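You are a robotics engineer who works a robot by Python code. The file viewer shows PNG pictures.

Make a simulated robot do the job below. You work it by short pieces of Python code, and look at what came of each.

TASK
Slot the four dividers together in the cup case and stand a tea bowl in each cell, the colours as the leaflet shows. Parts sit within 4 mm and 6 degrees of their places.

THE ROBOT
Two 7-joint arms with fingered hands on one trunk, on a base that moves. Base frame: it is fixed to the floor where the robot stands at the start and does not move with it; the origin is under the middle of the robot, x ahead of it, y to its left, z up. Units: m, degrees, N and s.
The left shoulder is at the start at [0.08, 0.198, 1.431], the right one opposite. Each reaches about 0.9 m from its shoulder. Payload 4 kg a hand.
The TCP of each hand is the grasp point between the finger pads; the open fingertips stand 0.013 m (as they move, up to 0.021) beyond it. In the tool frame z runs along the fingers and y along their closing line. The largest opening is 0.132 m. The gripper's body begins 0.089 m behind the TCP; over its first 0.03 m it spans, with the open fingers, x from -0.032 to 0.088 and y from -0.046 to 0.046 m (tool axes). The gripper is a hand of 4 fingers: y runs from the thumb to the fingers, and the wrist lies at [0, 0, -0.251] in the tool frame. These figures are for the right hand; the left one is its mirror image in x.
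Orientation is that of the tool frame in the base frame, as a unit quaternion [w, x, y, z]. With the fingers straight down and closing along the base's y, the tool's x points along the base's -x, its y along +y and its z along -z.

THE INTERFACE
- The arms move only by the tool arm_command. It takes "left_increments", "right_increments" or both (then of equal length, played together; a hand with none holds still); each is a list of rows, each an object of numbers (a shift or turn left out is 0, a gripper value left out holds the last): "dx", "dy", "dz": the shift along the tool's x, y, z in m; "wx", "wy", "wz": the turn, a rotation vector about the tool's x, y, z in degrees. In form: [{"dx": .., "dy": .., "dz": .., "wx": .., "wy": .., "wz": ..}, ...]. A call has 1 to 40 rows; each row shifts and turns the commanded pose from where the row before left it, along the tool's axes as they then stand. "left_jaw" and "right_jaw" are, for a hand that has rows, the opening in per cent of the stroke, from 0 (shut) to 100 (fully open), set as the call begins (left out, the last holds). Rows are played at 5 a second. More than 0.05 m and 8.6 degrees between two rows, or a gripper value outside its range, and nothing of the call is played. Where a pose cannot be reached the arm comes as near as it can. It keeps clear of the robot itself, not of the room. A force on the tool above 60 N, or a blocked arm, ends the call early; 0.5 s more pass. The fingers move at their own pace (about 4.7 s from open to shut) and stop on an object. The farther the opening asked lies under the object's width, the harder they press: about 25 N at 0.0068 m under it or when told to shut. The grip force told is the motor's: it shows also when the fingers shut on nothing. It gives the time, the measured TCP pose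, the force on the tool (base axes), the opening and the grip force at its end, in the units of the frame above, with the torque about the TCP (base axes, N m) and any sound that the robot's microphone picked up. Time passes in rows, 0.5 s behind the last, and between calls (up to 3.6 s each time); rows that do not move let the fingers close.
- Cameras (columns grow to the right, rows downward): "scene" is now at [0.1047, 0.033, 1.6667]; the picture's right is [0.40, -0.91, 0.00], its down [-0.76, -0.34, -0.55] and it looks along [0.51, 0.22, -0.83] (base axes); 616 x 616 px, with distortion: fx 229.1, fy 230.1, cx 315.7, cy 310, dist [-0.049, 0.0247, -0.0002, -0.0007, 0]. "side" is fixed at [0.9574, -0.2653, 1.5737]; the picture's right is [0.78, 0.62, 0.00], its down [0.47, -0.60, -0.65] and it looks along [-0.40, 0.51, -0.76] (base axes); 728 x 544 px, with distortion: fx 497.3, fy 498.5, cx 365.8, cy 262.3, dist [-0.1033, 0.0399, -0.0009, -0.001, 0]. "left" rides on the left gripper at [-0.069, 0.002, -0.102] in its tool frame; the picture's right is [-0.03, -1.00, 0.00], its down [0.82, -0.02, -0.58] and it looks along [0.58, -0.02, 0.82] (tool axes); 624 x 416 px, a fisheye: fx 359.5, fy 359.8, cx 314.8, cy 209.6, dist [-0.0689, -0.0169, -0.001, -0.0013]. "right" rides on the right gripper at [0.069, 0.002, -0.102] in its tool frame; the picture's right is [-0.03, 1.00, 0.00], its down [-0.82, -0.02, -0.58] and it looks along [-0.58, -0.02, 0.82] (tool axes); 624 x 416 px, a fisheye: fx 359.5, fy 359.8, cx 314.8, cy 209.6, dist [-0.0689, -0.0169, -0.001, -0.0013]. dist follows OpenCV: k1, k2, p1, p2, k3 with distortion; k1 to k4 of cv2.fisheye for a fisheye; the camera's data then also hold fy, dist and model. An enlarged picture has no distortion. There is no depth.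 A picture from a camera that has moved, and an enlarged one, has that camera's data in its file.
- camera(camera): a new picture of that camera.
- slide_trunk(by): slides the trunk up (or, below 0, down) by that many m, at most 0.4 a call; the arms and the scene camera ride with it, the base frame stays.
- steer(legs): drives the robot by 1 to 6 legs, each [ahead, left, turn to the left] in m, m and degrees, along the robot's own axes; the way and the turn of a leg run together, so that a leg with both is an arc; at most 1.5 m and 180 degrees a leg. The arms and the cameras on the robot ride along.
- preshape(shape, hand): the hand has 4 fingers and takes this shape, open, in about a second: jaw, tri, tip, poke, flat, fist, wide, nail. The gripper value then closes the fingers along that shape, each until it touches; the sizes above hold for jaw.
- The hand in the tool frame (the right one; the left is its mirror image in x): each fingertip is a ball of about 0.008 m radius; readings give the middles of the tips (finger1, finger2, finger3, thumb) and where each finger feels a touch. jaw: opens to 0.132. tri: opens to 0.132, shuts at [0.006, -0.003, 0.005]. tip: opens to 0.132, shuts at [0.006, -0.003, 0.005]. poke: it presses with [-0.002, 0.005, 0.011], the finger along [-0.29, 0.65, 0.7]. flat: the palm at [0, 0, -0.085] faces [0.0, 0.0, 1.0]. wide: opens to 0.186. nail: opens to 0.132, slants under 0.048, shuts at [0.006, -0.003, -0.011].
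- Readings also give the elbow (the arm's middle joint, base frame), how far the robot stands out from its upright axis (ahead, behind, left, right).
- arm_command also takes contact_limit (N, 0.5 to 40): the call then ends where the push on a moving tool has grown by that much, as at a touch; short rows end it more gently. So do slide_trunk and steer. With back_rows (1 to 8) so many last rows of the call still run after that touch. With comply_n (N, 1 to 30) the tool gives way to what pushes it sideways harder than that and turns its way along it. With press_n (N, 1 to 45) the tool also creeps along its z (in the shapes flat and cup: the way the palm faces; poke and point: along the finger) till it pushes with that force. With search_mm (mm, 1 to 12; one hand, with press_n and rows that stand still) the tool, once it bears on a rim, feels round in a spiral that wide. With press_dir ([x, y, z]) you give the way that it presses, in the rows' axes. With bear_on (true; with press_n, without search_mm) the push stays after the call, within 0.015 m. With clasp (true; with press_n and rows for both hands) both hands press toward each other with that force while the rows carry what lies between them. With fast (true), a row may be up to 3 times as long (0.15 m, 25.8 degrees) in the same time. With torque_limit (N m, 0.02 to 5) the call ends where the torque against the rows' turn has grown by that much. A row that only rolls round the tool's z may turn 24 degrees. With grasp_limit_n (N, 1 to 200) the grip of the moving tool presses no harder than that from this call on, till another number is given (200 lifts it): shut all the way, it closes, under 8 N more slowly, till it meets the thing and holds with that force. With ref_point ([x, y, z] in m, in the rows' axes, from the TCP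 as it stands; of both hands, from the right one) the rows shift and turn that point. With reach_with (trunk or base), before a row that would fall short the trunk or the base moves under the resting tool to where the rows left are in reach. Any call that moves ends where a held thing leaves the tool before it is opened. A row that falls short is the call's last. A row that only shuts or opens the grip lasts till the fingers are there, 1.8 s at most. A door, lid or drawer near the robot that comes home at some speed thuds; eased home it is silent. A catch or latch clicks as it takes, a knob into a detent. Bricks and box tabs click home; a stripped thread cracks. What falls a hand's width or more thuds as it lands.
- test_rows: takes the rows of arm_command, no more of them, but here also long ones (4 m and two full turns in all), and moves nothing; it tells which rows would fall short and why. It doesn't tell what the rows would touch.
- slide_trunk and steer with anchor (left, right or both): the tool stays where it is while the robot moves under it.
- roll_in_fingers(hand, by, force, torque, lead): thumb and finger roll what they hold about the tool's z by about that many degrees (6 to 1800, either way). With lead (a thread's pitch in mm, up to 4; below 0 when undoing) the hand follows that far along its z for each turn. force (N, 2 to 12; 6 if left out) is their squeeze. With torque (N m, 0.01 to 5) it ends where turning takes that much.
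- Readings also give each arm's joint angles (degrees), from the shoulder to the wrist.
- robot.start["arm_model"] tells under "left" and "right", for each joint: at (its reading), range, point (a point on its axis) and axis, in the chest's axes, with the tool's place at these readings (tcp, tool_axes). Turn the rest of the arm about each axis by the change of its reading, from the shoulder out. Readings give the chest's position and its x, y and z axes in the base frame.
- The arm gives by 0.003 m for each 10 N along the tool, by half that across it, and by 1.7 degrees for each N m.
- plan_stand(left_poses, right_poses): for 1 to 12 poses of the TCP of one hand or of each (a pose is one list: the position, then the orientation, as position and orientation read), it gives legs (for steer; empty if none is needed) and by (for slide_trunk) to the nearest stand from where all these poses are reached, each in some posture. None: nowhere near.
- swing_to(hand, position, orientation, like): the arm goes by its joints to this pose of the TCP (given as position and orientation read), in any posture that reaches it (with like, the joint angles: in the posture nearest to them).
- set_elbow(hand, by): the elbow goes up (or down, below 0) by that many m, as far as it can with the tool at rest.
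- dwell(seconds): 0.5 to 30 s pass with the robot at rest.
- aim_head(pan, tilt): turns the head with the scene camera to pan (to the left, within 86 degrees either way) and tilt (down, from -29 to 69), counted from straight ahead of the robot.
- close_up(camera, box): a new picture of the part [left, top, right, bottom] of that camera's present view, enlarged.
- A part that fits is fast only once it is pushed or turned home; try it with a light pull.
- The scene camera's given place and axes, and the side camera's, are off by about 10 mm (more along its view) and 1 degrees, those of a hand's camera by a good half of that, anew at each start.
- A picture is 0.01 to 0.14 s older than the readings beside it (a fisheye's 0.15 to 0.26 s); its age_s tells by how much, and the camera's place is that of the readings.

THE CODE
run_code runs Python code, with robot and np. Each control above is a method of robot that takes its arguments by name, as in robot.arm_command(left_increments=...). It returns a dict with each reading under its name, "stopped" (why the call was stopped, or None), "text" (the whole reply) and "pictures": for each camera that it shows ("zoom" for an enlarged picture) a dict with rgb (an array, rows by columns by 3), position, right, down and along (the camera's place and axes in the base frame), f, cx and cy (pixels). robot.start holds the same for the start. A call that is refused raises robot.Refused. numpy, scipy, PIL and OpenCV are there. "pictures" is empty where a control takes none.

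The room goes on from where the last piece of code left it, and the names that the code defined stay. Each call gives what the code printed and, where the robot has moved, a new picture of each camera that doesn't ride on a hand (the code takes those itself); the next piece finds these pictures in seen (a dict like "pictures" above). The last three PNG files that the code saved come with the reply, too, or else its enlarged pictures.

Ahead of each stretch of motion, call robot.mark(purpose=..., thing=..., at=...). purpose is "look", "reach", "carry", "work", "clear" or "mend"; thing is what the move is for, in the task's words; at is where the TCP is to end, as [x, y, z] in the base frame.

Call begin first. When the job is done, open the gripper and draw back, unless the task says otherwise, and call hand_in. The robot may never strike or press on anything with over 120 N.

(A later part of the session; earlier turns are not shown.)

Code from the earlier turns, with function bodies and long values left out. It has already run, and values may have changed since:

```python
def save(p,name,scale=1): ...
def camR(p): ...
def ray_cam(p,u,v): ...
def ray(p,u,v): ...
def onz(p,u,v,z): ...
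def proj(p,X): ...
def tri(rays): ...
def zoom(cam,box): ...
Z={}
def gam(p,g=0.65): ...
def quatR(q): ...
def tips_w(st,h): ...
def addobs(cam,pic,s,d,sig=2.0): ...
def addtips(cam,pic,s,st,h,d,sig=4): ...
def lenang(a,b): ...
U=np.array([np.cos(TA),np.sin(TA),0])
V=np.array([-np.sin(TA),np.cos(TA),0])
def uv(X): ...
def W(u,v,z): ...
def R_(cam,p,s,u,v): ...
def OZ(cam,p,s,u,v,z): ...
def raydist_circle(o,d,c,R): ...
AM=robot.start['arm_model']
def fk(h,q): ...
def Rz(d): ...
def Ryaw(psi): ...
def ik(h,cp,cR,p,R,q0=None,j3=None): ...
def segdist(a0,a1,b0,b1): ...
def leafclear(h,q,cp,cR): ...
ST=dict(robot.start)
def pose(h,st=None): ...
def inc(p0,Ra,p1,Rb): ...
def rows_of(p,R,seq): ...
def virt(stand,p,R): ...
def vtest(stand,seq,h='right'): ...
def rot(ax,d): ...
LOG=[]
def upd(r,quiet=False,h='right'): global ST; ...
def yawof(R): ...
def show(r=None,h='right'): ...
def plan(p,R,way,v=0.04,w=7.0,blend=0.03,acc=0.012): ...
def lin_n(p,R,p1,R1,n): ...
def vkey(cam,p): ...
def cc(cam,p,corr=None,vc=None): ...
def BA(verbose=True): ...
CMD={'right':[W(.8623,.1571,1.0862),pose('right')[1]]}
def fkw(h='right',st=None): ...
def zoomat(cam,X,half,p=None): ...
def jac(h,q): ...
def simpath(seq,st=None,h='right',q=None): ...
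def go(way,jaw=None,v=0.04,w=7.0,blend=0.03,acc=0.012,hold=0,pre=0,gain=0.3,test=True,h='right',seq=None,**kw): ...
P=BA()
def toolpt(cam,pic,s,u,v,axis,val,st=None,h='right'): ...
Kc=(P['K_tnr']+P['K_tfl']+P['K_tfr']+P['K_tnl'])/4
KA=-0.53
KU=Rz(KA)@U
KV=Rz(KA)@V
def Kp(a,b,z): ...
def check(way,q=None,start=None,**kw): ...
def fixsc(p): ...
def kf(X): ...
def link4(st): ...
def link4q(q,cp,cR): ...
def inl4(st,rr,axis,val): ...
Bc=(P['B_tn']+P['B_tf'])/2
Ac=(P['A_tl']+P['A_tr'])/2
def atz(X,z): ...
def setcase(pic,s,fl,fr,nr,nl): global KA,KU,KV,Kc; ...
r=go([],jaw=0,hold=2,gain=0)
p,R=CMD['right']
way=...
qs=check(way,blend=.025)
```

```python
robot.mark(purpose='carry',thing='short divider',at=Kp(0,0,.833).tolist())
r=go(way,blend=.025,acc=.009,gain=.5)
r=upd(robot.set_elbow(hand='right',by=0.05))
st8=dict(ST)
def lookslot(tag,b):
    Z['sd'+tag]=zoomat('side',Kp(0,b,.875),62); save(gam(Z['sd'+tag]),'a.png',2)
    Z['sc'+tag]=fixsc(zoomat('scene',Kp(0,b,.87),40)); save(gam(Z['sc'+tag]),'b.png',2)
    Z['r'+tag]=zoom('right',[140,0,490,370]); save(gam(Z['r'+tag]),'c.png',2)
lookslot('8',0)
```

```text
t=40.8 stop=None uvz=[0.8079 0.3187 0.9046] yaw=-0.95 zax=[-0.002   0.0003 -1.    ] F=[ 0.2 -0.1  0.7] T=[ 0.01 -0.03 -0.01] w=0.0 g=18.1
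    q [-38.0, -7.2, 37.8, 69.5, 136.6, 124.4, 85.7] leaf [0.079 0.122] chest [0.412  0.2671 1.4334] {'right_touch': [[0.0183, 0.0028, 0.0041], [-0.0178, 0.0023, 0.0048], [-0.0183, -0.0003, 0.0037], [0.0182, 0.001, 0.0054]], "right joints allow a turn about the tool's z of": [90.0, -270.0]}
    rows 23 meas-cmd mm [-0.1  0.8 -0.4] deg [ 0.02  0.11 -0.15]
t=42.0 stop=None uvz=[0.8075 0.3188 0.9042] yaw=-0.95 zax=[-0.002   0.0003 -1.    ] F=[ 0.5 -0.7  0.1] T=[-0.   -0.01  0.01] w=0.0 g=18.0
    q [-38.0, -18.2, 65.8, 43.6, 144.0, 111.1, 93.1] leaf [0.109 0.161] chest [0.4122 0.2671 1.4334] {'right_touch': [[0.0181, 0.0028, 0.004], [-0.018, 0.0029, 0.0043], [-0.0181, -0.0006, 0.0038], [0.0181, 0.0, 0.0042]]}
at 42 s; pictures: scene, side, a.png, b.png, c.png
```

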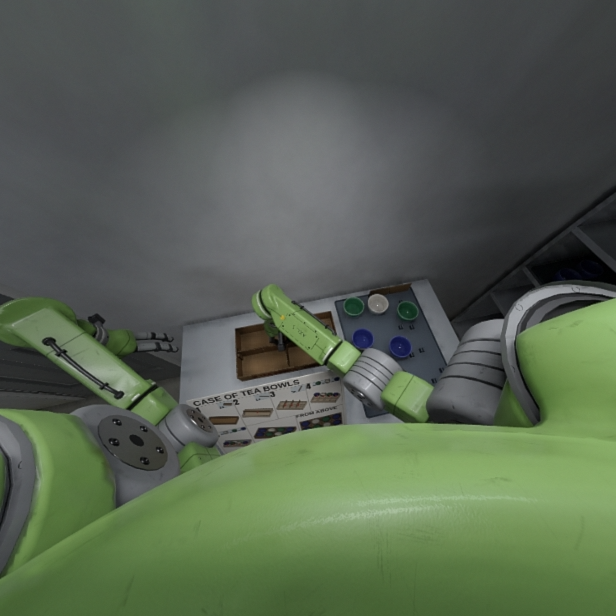

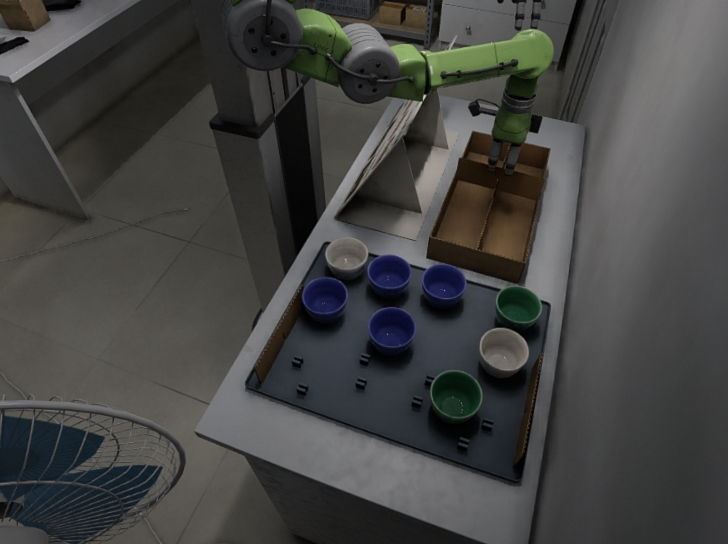

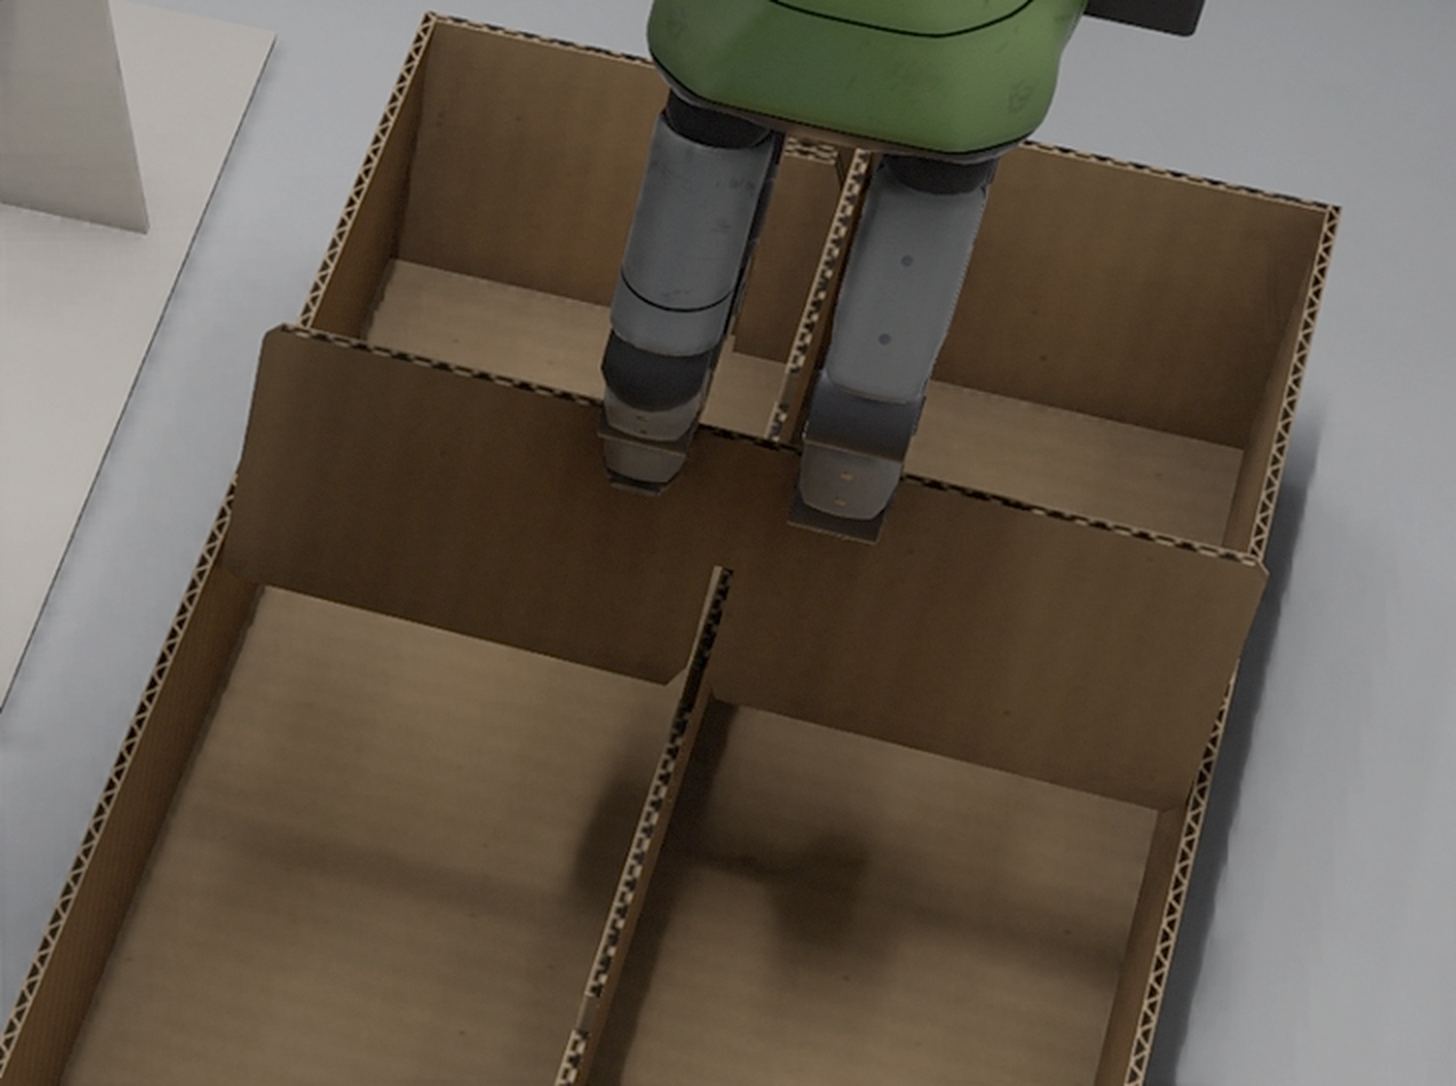

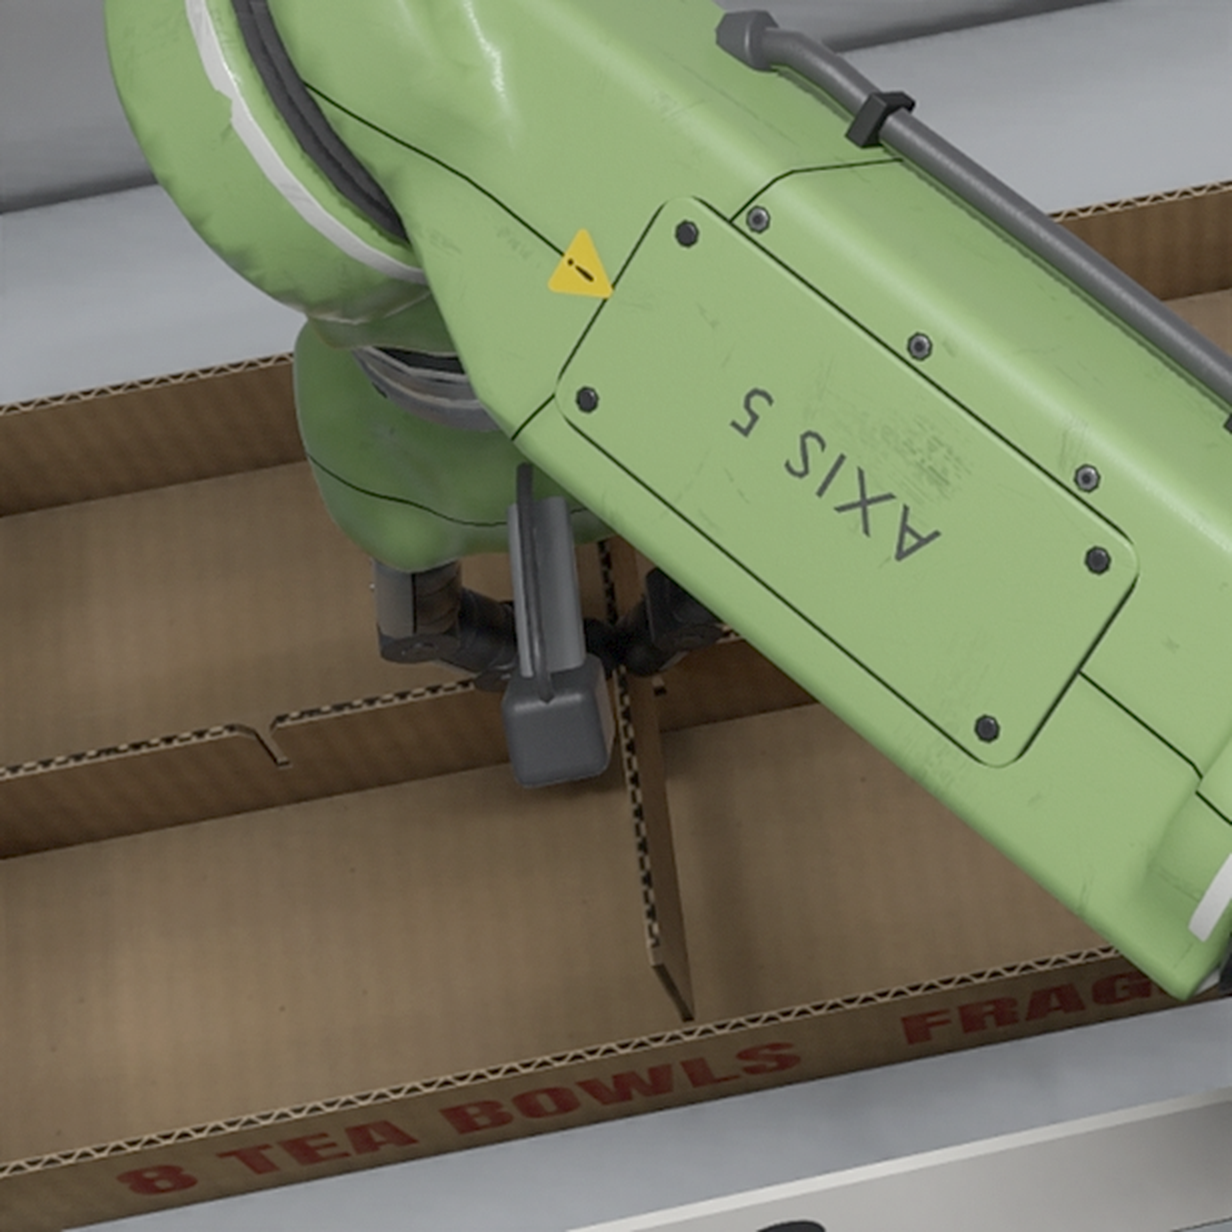

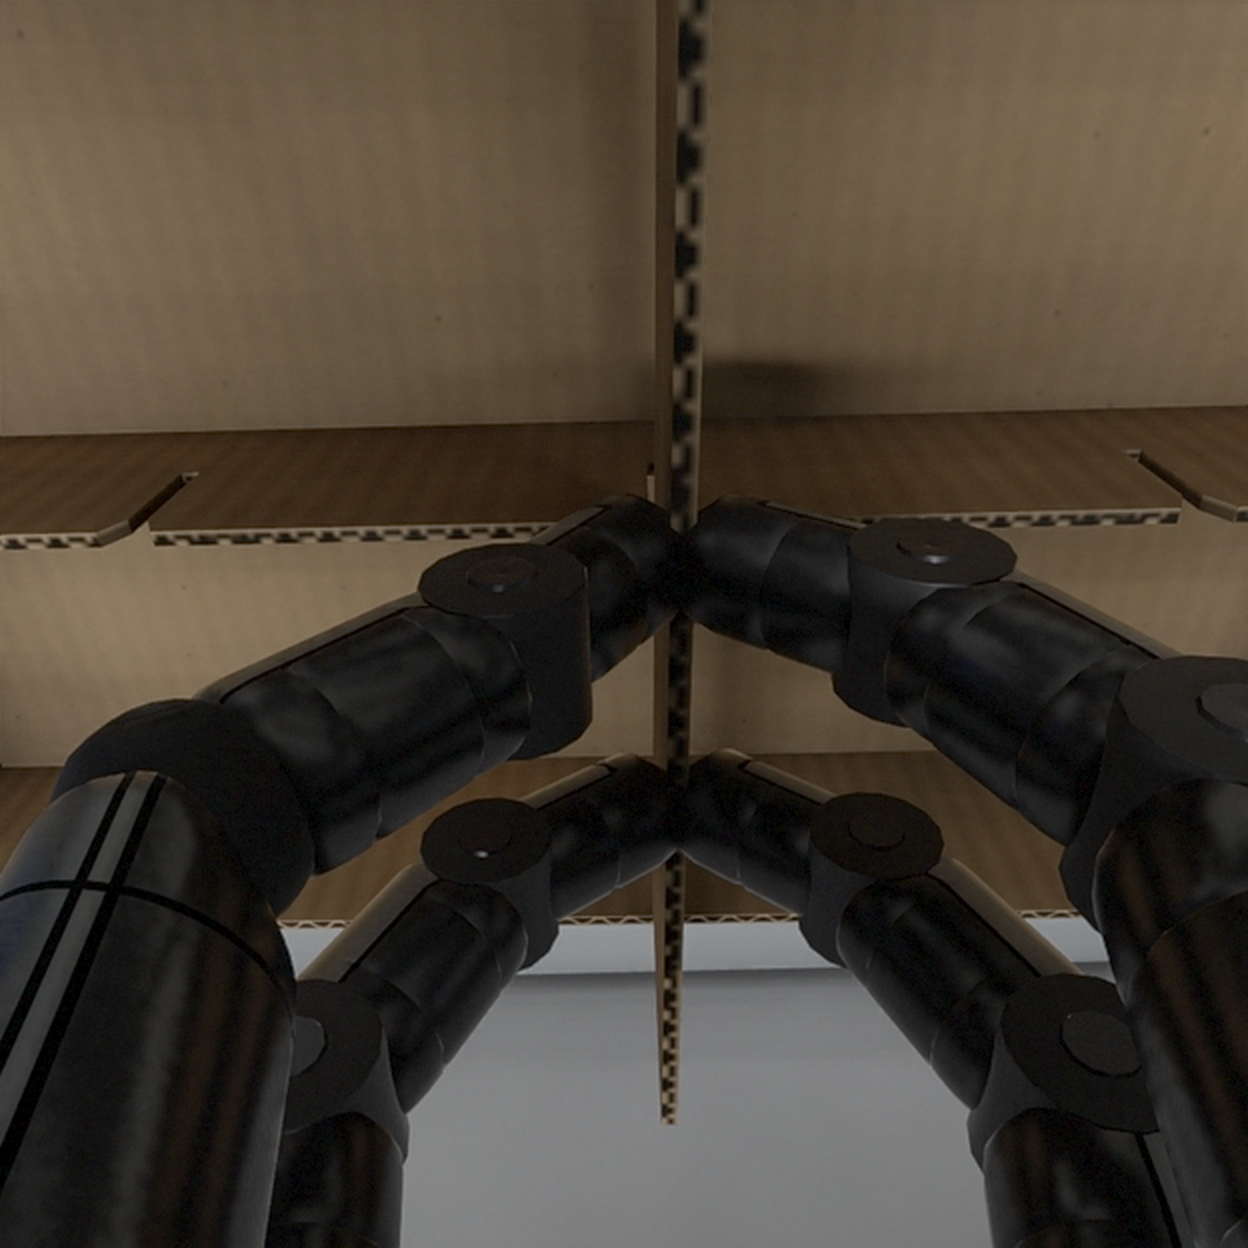

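```python
def onb(rr,b):
    o,d=rr; t=(b-(o-Kc)@KV)/(d@KV); return o+d*t
X,e=tri([R_('scene',Z['sc8'],2,654,946),R_('side',Z['sd8'],2,283,329)]); print('top near',kf(X),e)
Y=OZ('scene',Z['sc8'],2,604,545,X[2]); print('top mid',kf(Y))
X2,e=tri([R_('scene',Z['sc8'],2,692,1012),R_('side',Z['sd8'],2,231,579)]); print('bot near (right face)',kf(X2),e)
b=kf(X)[1]
for n,x,bb in [('top far',(1256,559),b),('slot',(724,568),b-.0015),('bot near',(231,579),b-.0015),('bot far',(1169,811),b-.0015)]: print(n,kf(onb(R_('side',Z['sd8'],2,*x),bb)))
print('case',kf(OZ('side',Z['sd8'],2,425,12,.8465)),kf(OZ('side',Z['sd8'],2,1342,207,.8465)),'L',kf(OZ('side',Z['sd8'],2,660,790,.8435)))
```

```text
top near [-0.0898  0.0018  0.9025] [0.0004, 0.0004]
top mid [0.0061 0.0007 0.9025]
bot near (right face) [-0.0908  0.0005  0.842 ] [0.0007, 0.0007]
top far [0.0908 0.0018 0.9007]
slot [-0.0001  0.0003  0.8722]
bot near [-0.0914  0.0003  0.8418]
bot far [0.0911 0.0003 0.8401]
case [-0.0982  0.1915  0.8465] [0.0964 0.1919 0.8465] L [-0.     -0.032   0.8435]
at 42 s; pictures: none, as the robot has not moved
```

```python
print('far end',toolpt('right',Z['r8'],2,669,1124,0,-.091))
Z['r8z']=zoom('right',[250,110,410,290]); save(gam(Z['r8z'],.4),'a.png',2)
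print(ST['right_fingertips'],ST['right_touch'])
print(LOG[-2]['text'][-700:])
Z['sc8L']=fixsc(zoom('scene',[212,315,284,387])); save(gam(Z['sc8L']),'b.png',2)
```

```text
far end [-0.091  -0.0014  0.0035]
[[0.0177, 0.0077, 0.0046], [-0.0186, 0.0073, 0.0048], [-0.0174, -0.0047, 0.0036], [0.0177, -0.0049, 0.0053]] [[0.0181, 0.0028, 0.004], [-0.018, 0.0029, 0.0043], [-0.0181, -0.0006, 0.0038], [0.0181, 0.0, 0.0042]]
ht_fingertips: [[0.0177, 0.0077, 0.0046], [-0.0186, 0.0073, 0.0048], [-0.0174, -0.0047, 0.0036], [0.0177, -0.0049, 0.0053]]
right_touch: [[0.0183, 0.0028, 0.0041], [-0.0178, 0.0023, 0.0048], [-0.0183, -0.0003, 0.0037], [0.0182, 0.001, 0.0054]]
right_joint angles: [-38.0, -7.2, 37.8, 69.5, 136.6, 124.4, 85.7]
right_elbow: [0.4992, 0.2945, 1.141]
right joints allow a turn about the tool's z of: [90.0, -270.0]
trunk travel left (down, up): [-0.843, -0.003]
robot x, y, heading: [0.3068, 0.3801, 18.5]
stands out: [0.45, 0.275, 0.496, 0.292]
chest position: [0.308, 0.3824, 1.4334]
chest axes: [[0.949, 0.3153, -0.0012], [-0.3153, 0.949, -0.0009], [0.0009, 0.0013, 1.0]]
head pan, tilt: [-12.1, 63.9]
at 42 s; pictures: a.png, b.png
```

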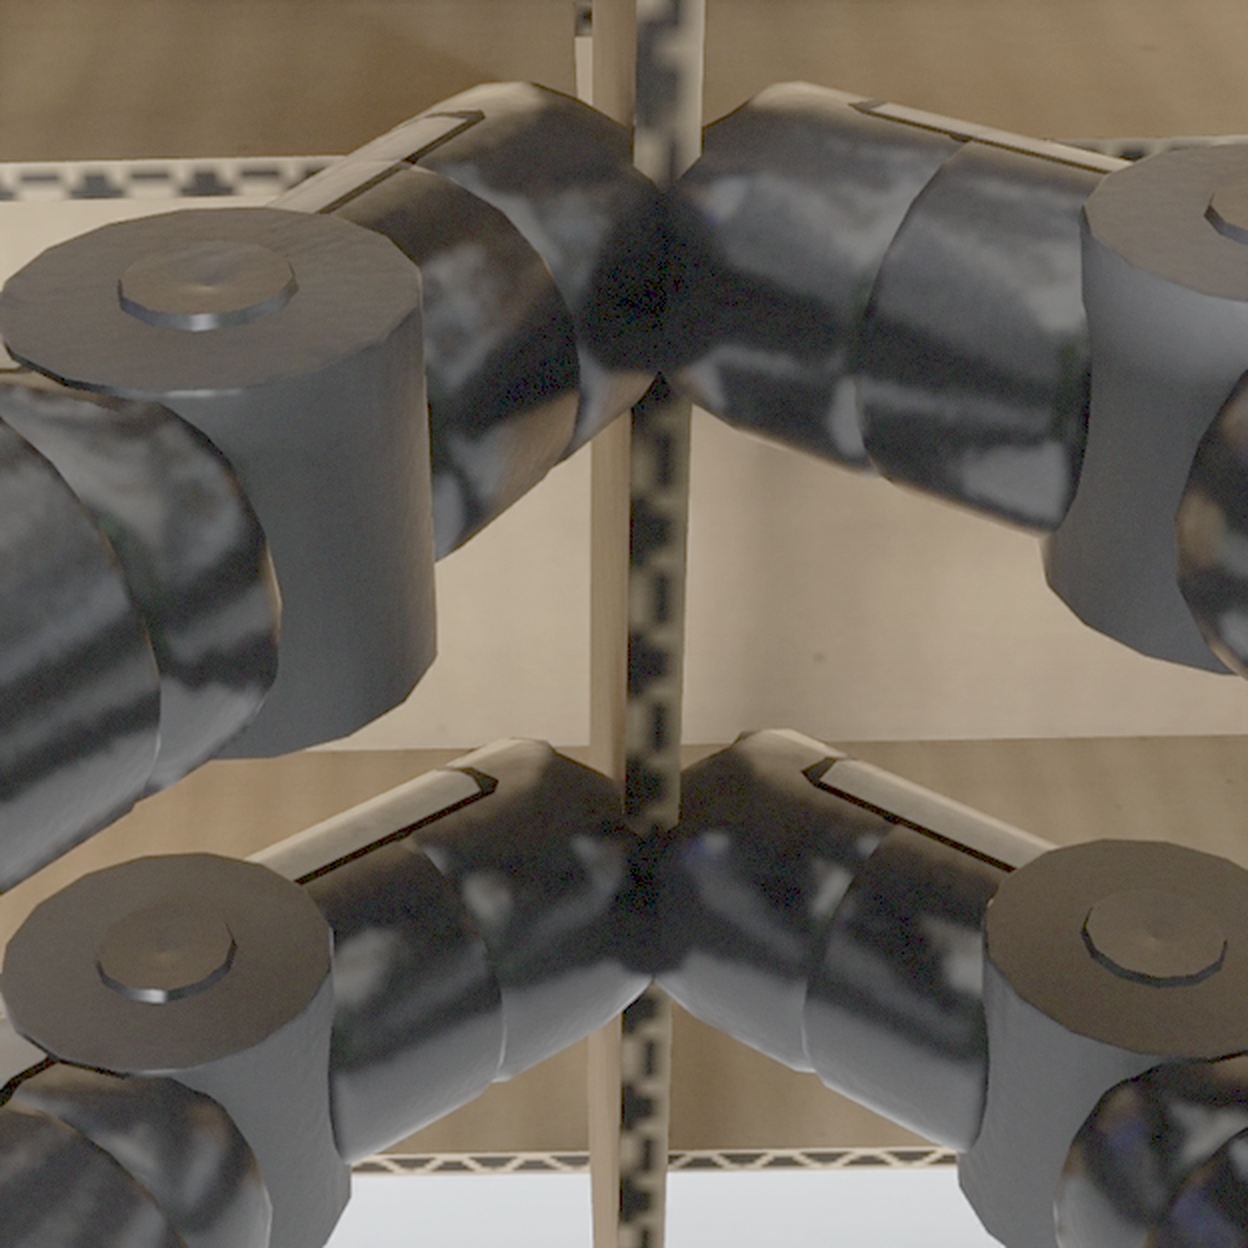

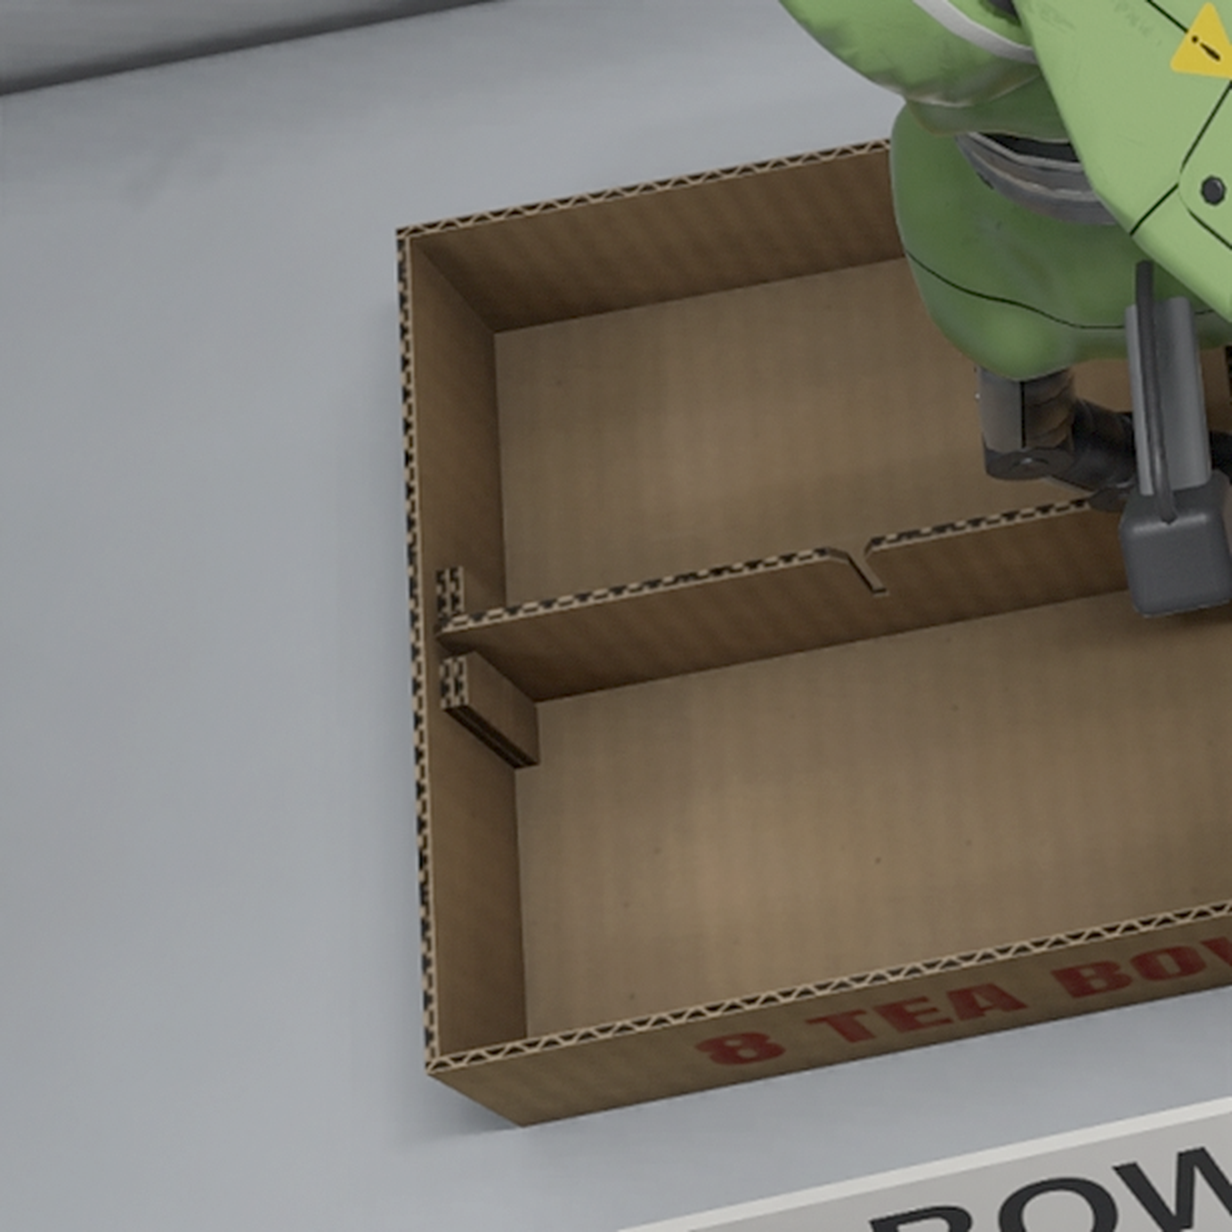

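```python
p,R=CMD['right']; R2=Rz(.5)@R; d=-KV*.0005
seq=plan(p,R,[(p+d+[0,0,-.008],R2),(p+d+[0,0,-.061],R2)],v=.005,acc=.005,blend=.002)
robot.mark(purpose='carry',thing='short divider',at=(p+[0,0,-.059]).tolist())
r=go([],seq=seq,contact_limit=3,gain=.3)
lookslot('9',0)
```

```text
t=45.6 stop=stopped in row 14 (right hand): the force on the tool changed by as much as was asked; the commanded pose now lies on the row's line, as far along as the tool got uvz=[0.8096 0.3189 0.848 ] yaw=-0.48 zax=[-0.0043 -0.0013 -1.    ] F=[ 0.3 -0.6  0. ] T=[ 0.02 -0.03  0.  ] w=0.0 g=18.2
    q [-38.0, -12.4, 54.9, 41.0, 149.0, 100.7, 97.6] leaf [0.08  0.141] chest [0.4124 0.2672 1.4334] {'right_touch': [[0.0174, 0.0029, 0.0039], [-0.0182, 0.0022, 0.0051], [-0.0175, -0.001, 0.0046], [0.0177, -0.0001, 0.0052]], "right joints allow a turn about the tool's z of": [80.0, -270.0], 'stopped in row 14 (right hand)': "the force on the tool changed by as much as was asked; the commanded pose now lies on the row's line, as far along as the tool got"}
    rows 14 meas-cmd mm [1.7 1.1 4.2] deg [-0.09  0.17 -0.07]
at 46 s; pictures: scene, side, a.png, b.png, c.png
```

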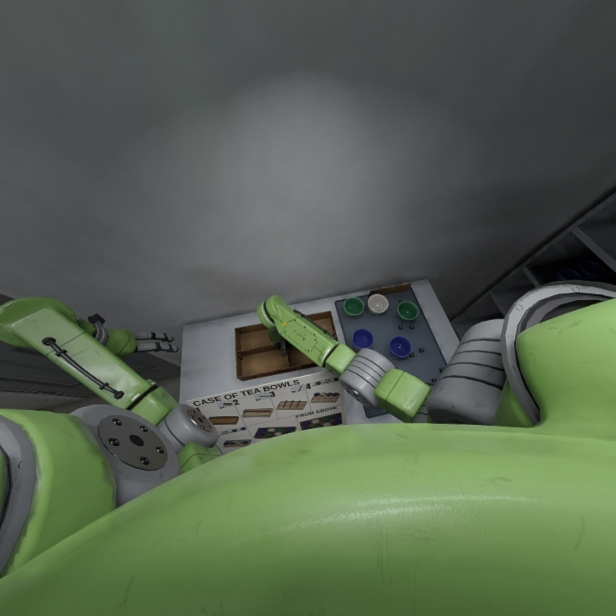

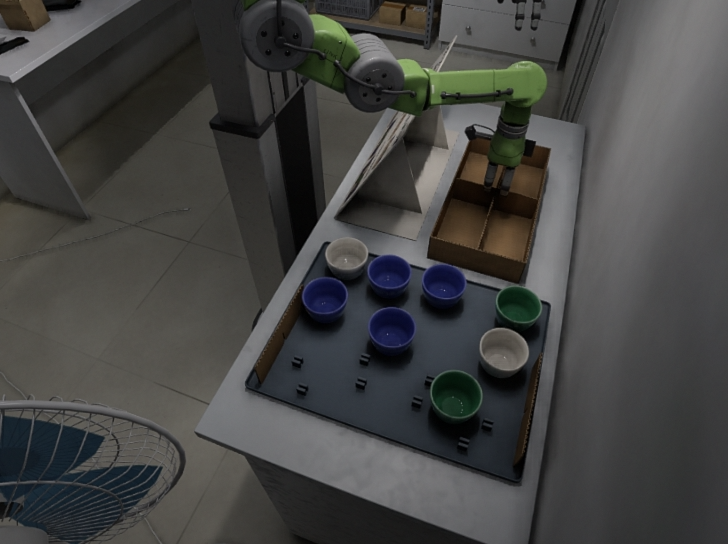

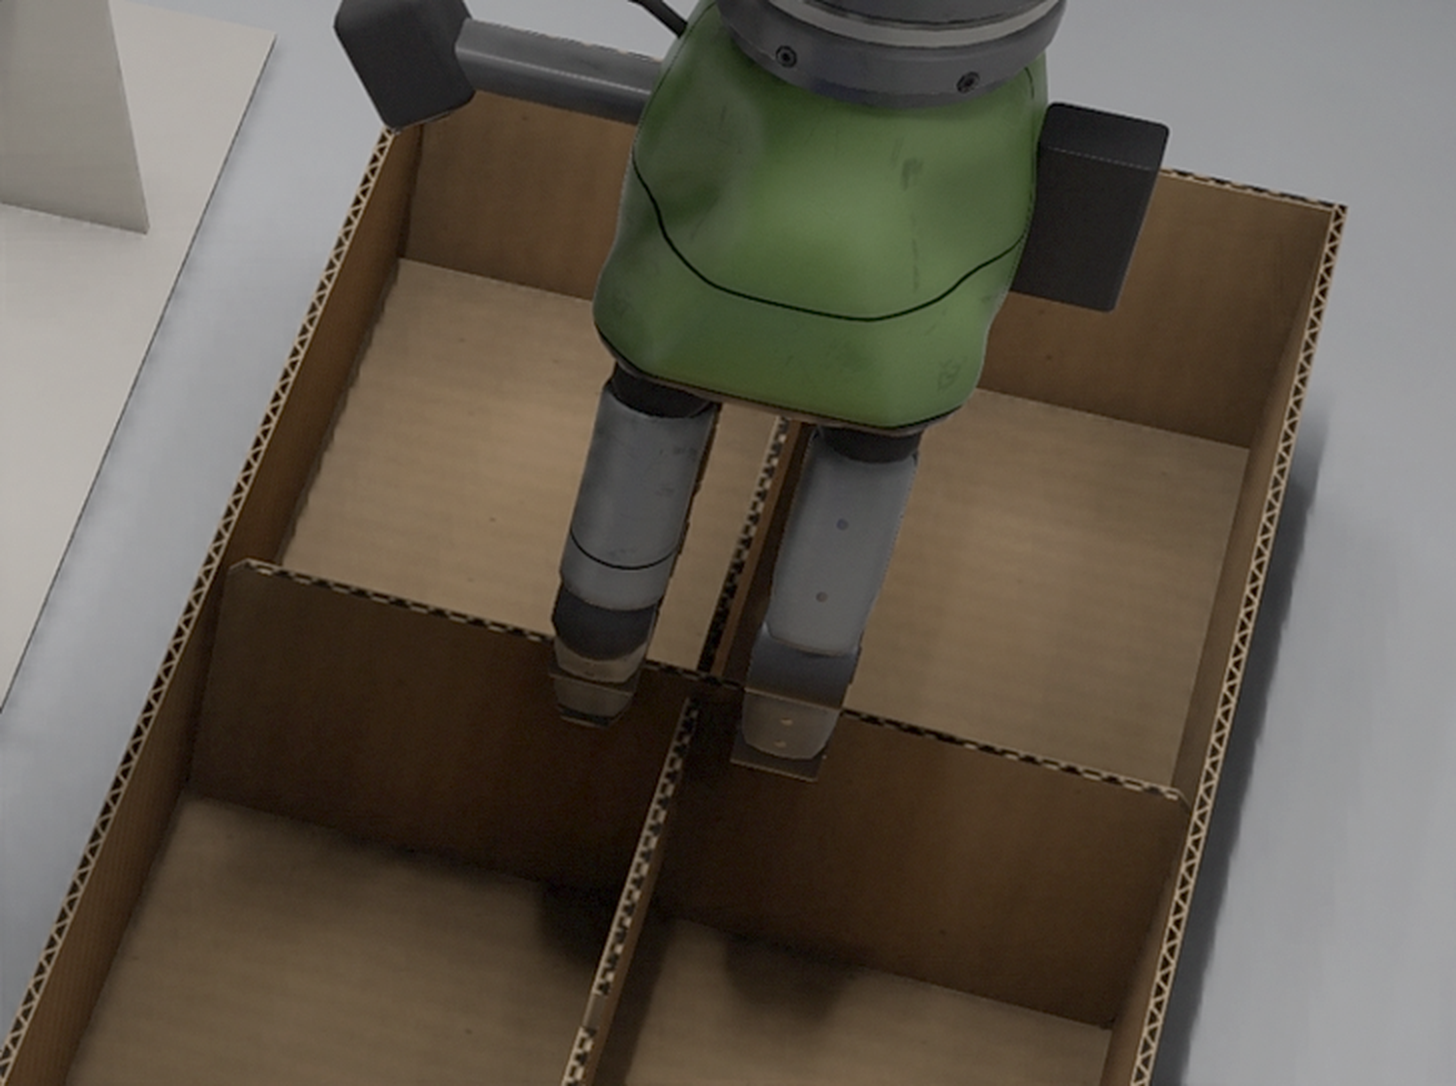

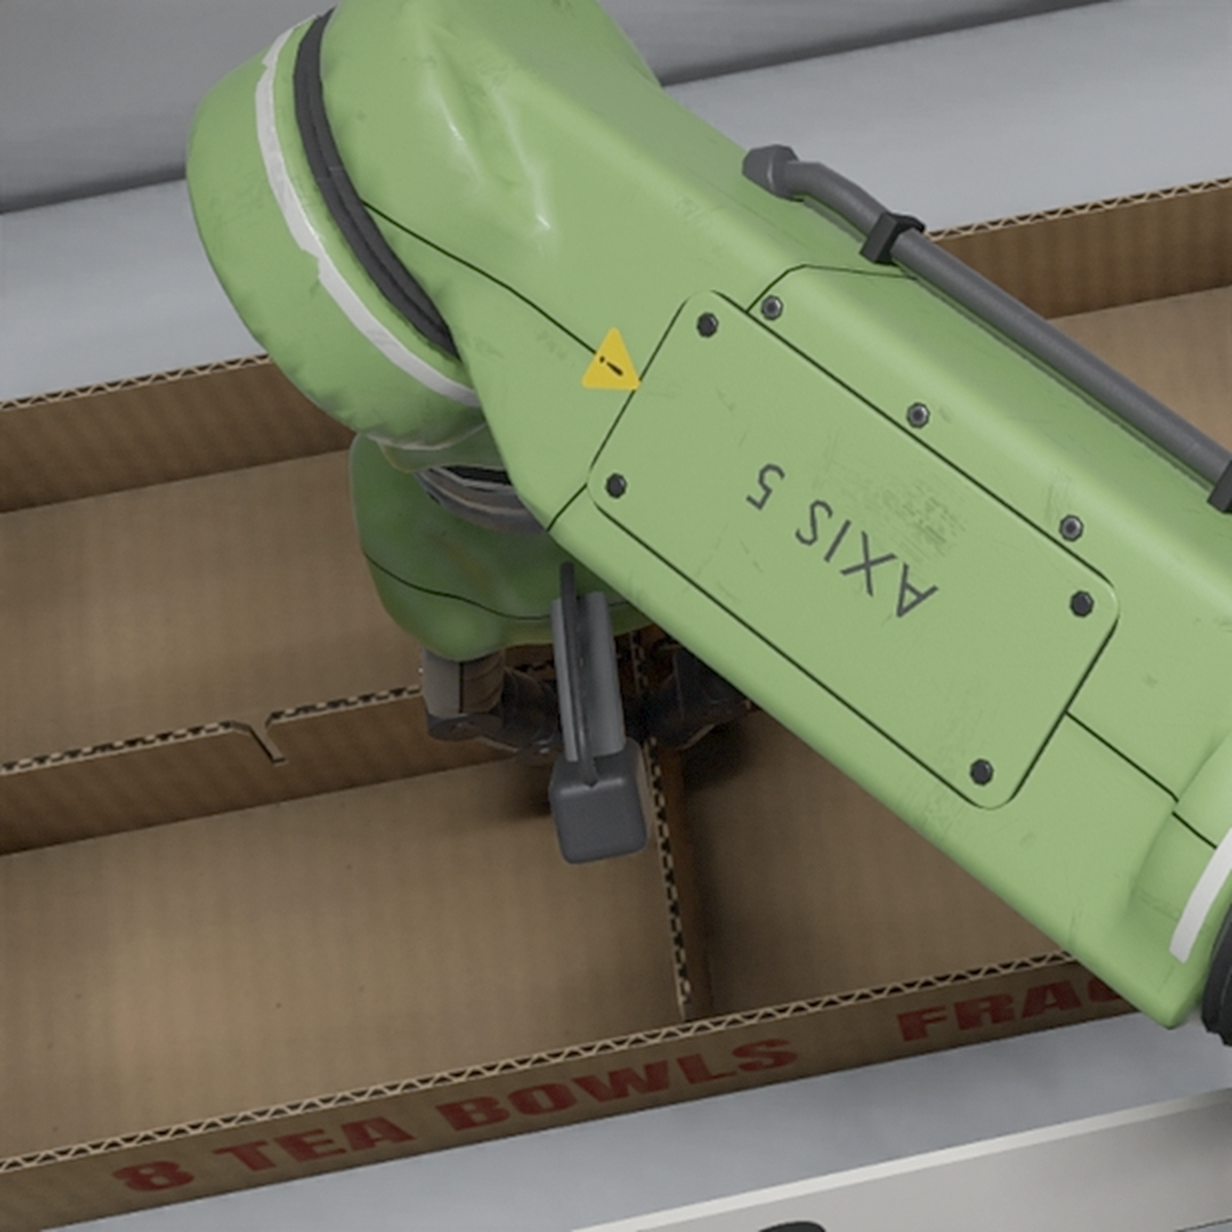

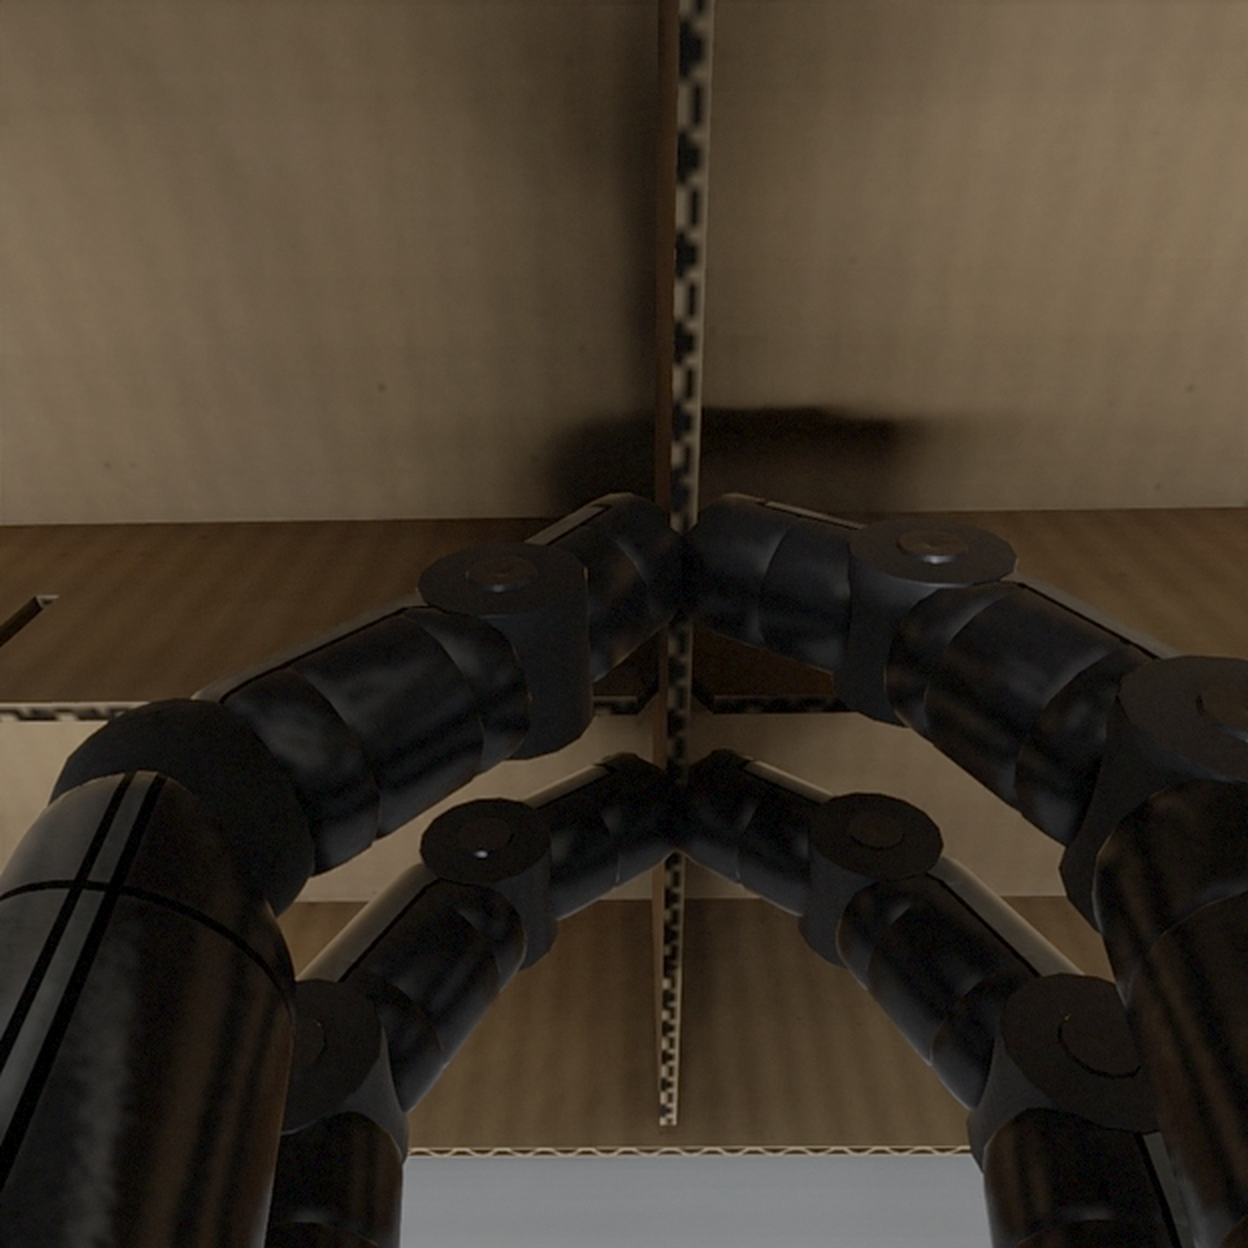

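```python
p,R=CMD['right']
RA=Ryaw(-90-.32)
way=[(p+[0,0,.05]-V*.04,R),(W(.84,-.04,.895),Ryaw(-40)),(W(.64,-.20,.895),Ryaw(-75)),(atz(Ac,.895),RA),(atz(Ac,.868),RA)]
qs=check([(p+[0,0,.028],R)]+way+[(atz(Ac,.832),RA)],blend=.035); print(qs.round(0)[:,:4].tolist())
t=robot.test_rows(right_increments=rows_of(p,R,plan(p,R,[(p+[0,0,.028],R)]+way+[(atz(Ac,.832),RA)],blend=.035)))['text']; print(t)
robot.mark(purpose='clear',thing='short divider',at=(p+[0,0,.028]).tolist())
r=go([(p+[0,0,.028],R)],jaw=0.02,pre=2)
if t.startswith('every') and qs[qs[:,0]<45,1].min()>-42:
    robot.mark(purpose='reach',thing='short divider',at=atz(Ac,.832).tolist())
    r=go(way,blend=.035,acc=.009,gain=.5)
    st10=dict(ST)
    Z['r10']=zoom('right',[140,0,490,370]); save(gam(Z['r10']),'b.png',2)
    Z['sc10']=fixsc(zoom('scene',[228,285,348,405])); save(gam(Z['sc10']),'a.png',2)
```

```text
min [-38. -60.  56.  41. 144.  94.  65.] max [ 83. -12.  76.  71. 152. 111.  97.] end [ 83. -53.  67.  65. 152.  94.  69.] leaf [0.084 0.143] n 25
[[-38.0, -12.0, 56.0, 41.0], [-38.0, -15.0, 59.0, 42.0], [-35.0, -20.0, 64.0, 45.0], [-30.0, -26.0, 68.0, 49.0], [-24.0, -30.0, 69.0, 51.0], [-18.0, -32.0, 70.0, 53.0], [-12.0, -34.0, 71.0, 54.0], [-6.0, -35.0, 71.0, 54.0], [1.0, -34.0, 71.0, 54.0], [7.0, -33.0, 71.0, 52.0], [13.0, -30.0, 70.0, 50.0], [19.0, -30.0, 70.0, 50.0], [24.0, -34.0, 71.0, 53.0], [30.0, -38.0, 72.0, 56.0], [37.0, -41.0, 73.0, 58.0], [44.0, -43.0, 74.0, 59.0], [51.0, -44.0, 74.0, 59.0], [58.0, -44.0, 74.0, 59.0], [64.0, -47.0, 75.0, 62.0], [70.0, -53.0, 76.0, 66.0], [77.0, -59.0, 76.0, 70.0], [83.0, -60.0, 74.0, 71.0], [83.0, -57.0, 70.0, 68.0], [83.0, -54.0, 68.0, 66.0], [83.0, -53.0, 67.0, 65.0]]
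every row is in reach
right fingertips at the last pose, as now bent (base frame): [[0.546, 0.027, 0.826], [0.556, -0.008, 0.825], [0.544, -0.012, 0.826], [0.533, 0.023, 0.825]]
t=47.9 stop=None uvz=[0.8089 0.3175 0.8773] yaw=-0.48 zax=[-0.0043 -0.0013 -1.    ] F=[ 0.6  0.  -0.4] T=[-0.03 -0.   -0.03] w=0.0197 g=0.2
    q [-38.0, -15.2, 59.7, 43.2, 146.4, 106.3, 94.9] leaf [0.093 0.15 ] chest [0.4121 0.2672 1.4334] {"right joints allow a turn about the tool's z of": [80.0, -270.0]}
    rows 5 meas-cmd mm [-0.7 -1.4  1.3] deg [0. 0. 0.]
at 48 s; pictures: scene, side
```

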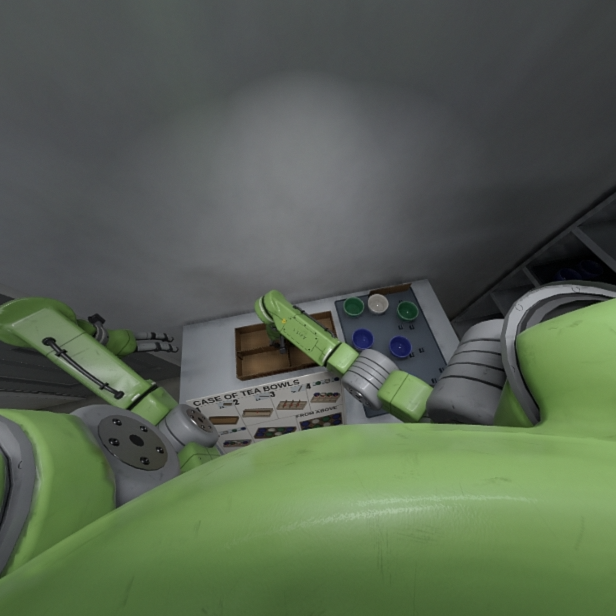

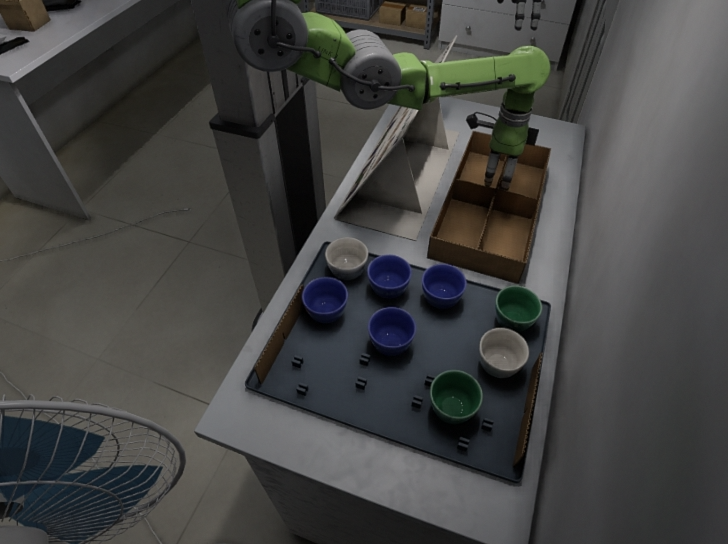

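```python
import re
SH=uv(np.array(ST['chest position'])+np.array(ST['chest axes']).T@AM['right']['point'][1]); print(SH)
def pol(j1,r,z): a=np.radians(-j1); return W(SH[0]+r*np.cos(a),SH[1]+r*np.sin(a),z)
p,R=CMD['right']
for j1,z,ps in [(83,.89,-90),(60,.89,-70),(40,.9,-40),(10,.91,0),(10,1.05,0),(-20,.91,0)]:
    s1=plan(p,R,[(pol(0,.38,z),Ryaw(ps/3)),(pol(j1/2,.38,z),Ryaw(ps*2/3)),(pol(j1,.36,z),Ryaw(ps))])
    rr_=np.arange(.35,.12,-.015)[:40-len(s1)]; s2=[(pol(j1,x,z),Ryaw(ps)) for x in rr_]
    t=robot.test_rows(right_increments=rows_of(p,R,s1+s2))['text'].split('\n')[0]
    m=re.search(r'\(row (\d+): ([^;]*); ([^;]*)',t)
    if m:
        k=int(m.group(1))-1; qs=simpath(s1+s2); print(j1,z,'r',rr_[k-len(s1)].round(3),m.group(2),m.group(3),qs[k-1].round(0),qs[k].round(0))
    else: print(j1,t)
```

```text
[0.4906 0.069  1.4336]
83 every row is in reach
60 every row is in reach
40 0.9 r 0.185 the arm would meet the robot's body short by 0.014 m and 0.0 degrees [ 40. -70.  76.  78. 148. 103.  58.] [ 40. -73.  76.  81. 148. 102.  58.]
10 0.91 r 0.185 the arm would meet the robot's body short by 0.015 m and 0.0 degrees [ 10. -72.  79.  79. 147. 104.  47.] [ 10. -75.  78.  81. 148. 103.  48.]
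10 1.05 r 0.32 the arm would meet the robot's body short by 0.008 m and 0.0 degrees [ 10. -49. 104.  51. 131. 133.  31.] [ 10. -54. 105.  55. 131. 133.  31.]
-20 every row is in reach
at 48 s; pictures: scene, side
```

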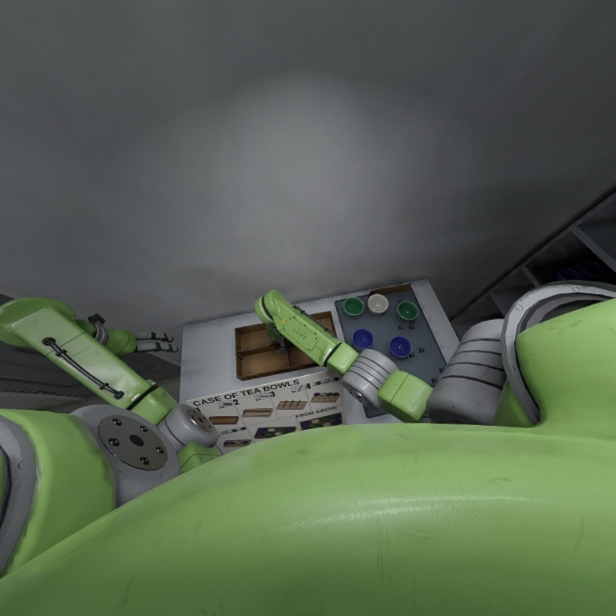

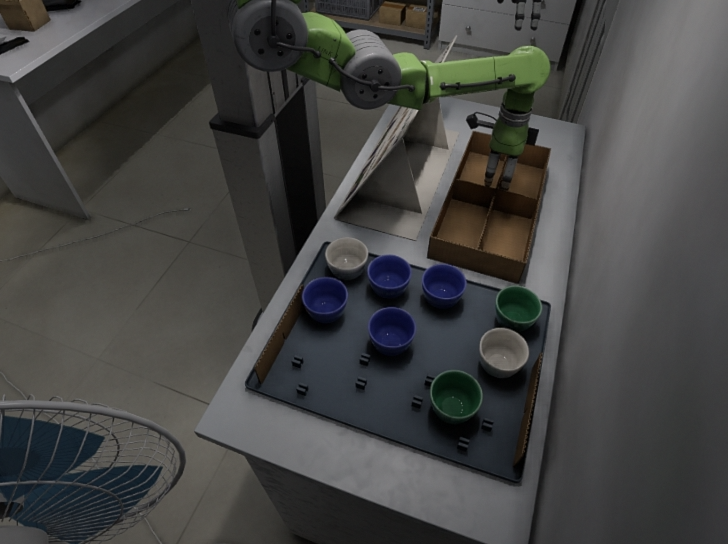

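```python
def check(way,q=None,start=None,**kw):
    qs=simpath(plan(*(start or CMD['right']),way,**kw),q=q); cp=np.array(ST['chest position']); cR=np.array(ST['chest axes']).T
    lc=np.array([leafclear('right',q,cp,cR) for q in qs])
    print('min',qs.min(0).round(0),'max',qs.max(0).round(0),'end',qs[-1].round(0),'fold',(qs[:,2]+qs[:,3]).max().round(0),'leaf',lc.min(0).round(3),'n',len(qs)); check.leaf=lc[:,0].min(); return qs
robot.mark(purpose='reach',thing='short divider',at=atz(Ac,.832).tolist())
r=go(way,blend=.035,acc=.009,gain=.5)
st10=dict(ST)
Z['r10']=zoom('right',[140,0,490,370]); save(gam(Z['r10']),'b.png',2)
Z['sc10']=fixsc(zoom('scene',[228,285,348,405])); save(gam(Z['sc10']),'a.png',2)
```

```text
t=54.0 stop=None uvz=[ 0.5192 -0.1639  0.8657] yaw=-89.97 zax=[ 0.0065  0.0047 -1.    ] F=[ 0.2  1.7 -0.5] T=[ 0.   -0.03  0.01] w=0.0197 g=0.0
    q [83.7, -52.7, 63.2, 75.7, 147.4, 104.7, 63.5] leaf [0.204 0.198] chest [0.4112 0.265  1.4322] {"right joints allow a turn about the tool's z of": [110.0, -230.0]}
    rows 24 meas-cmd mm [ 0.2 -3.3 -2.3] deg [ 0.27 -0.37  0.35]
at 54 s; pictures: scene, side, b.png, a.png
```

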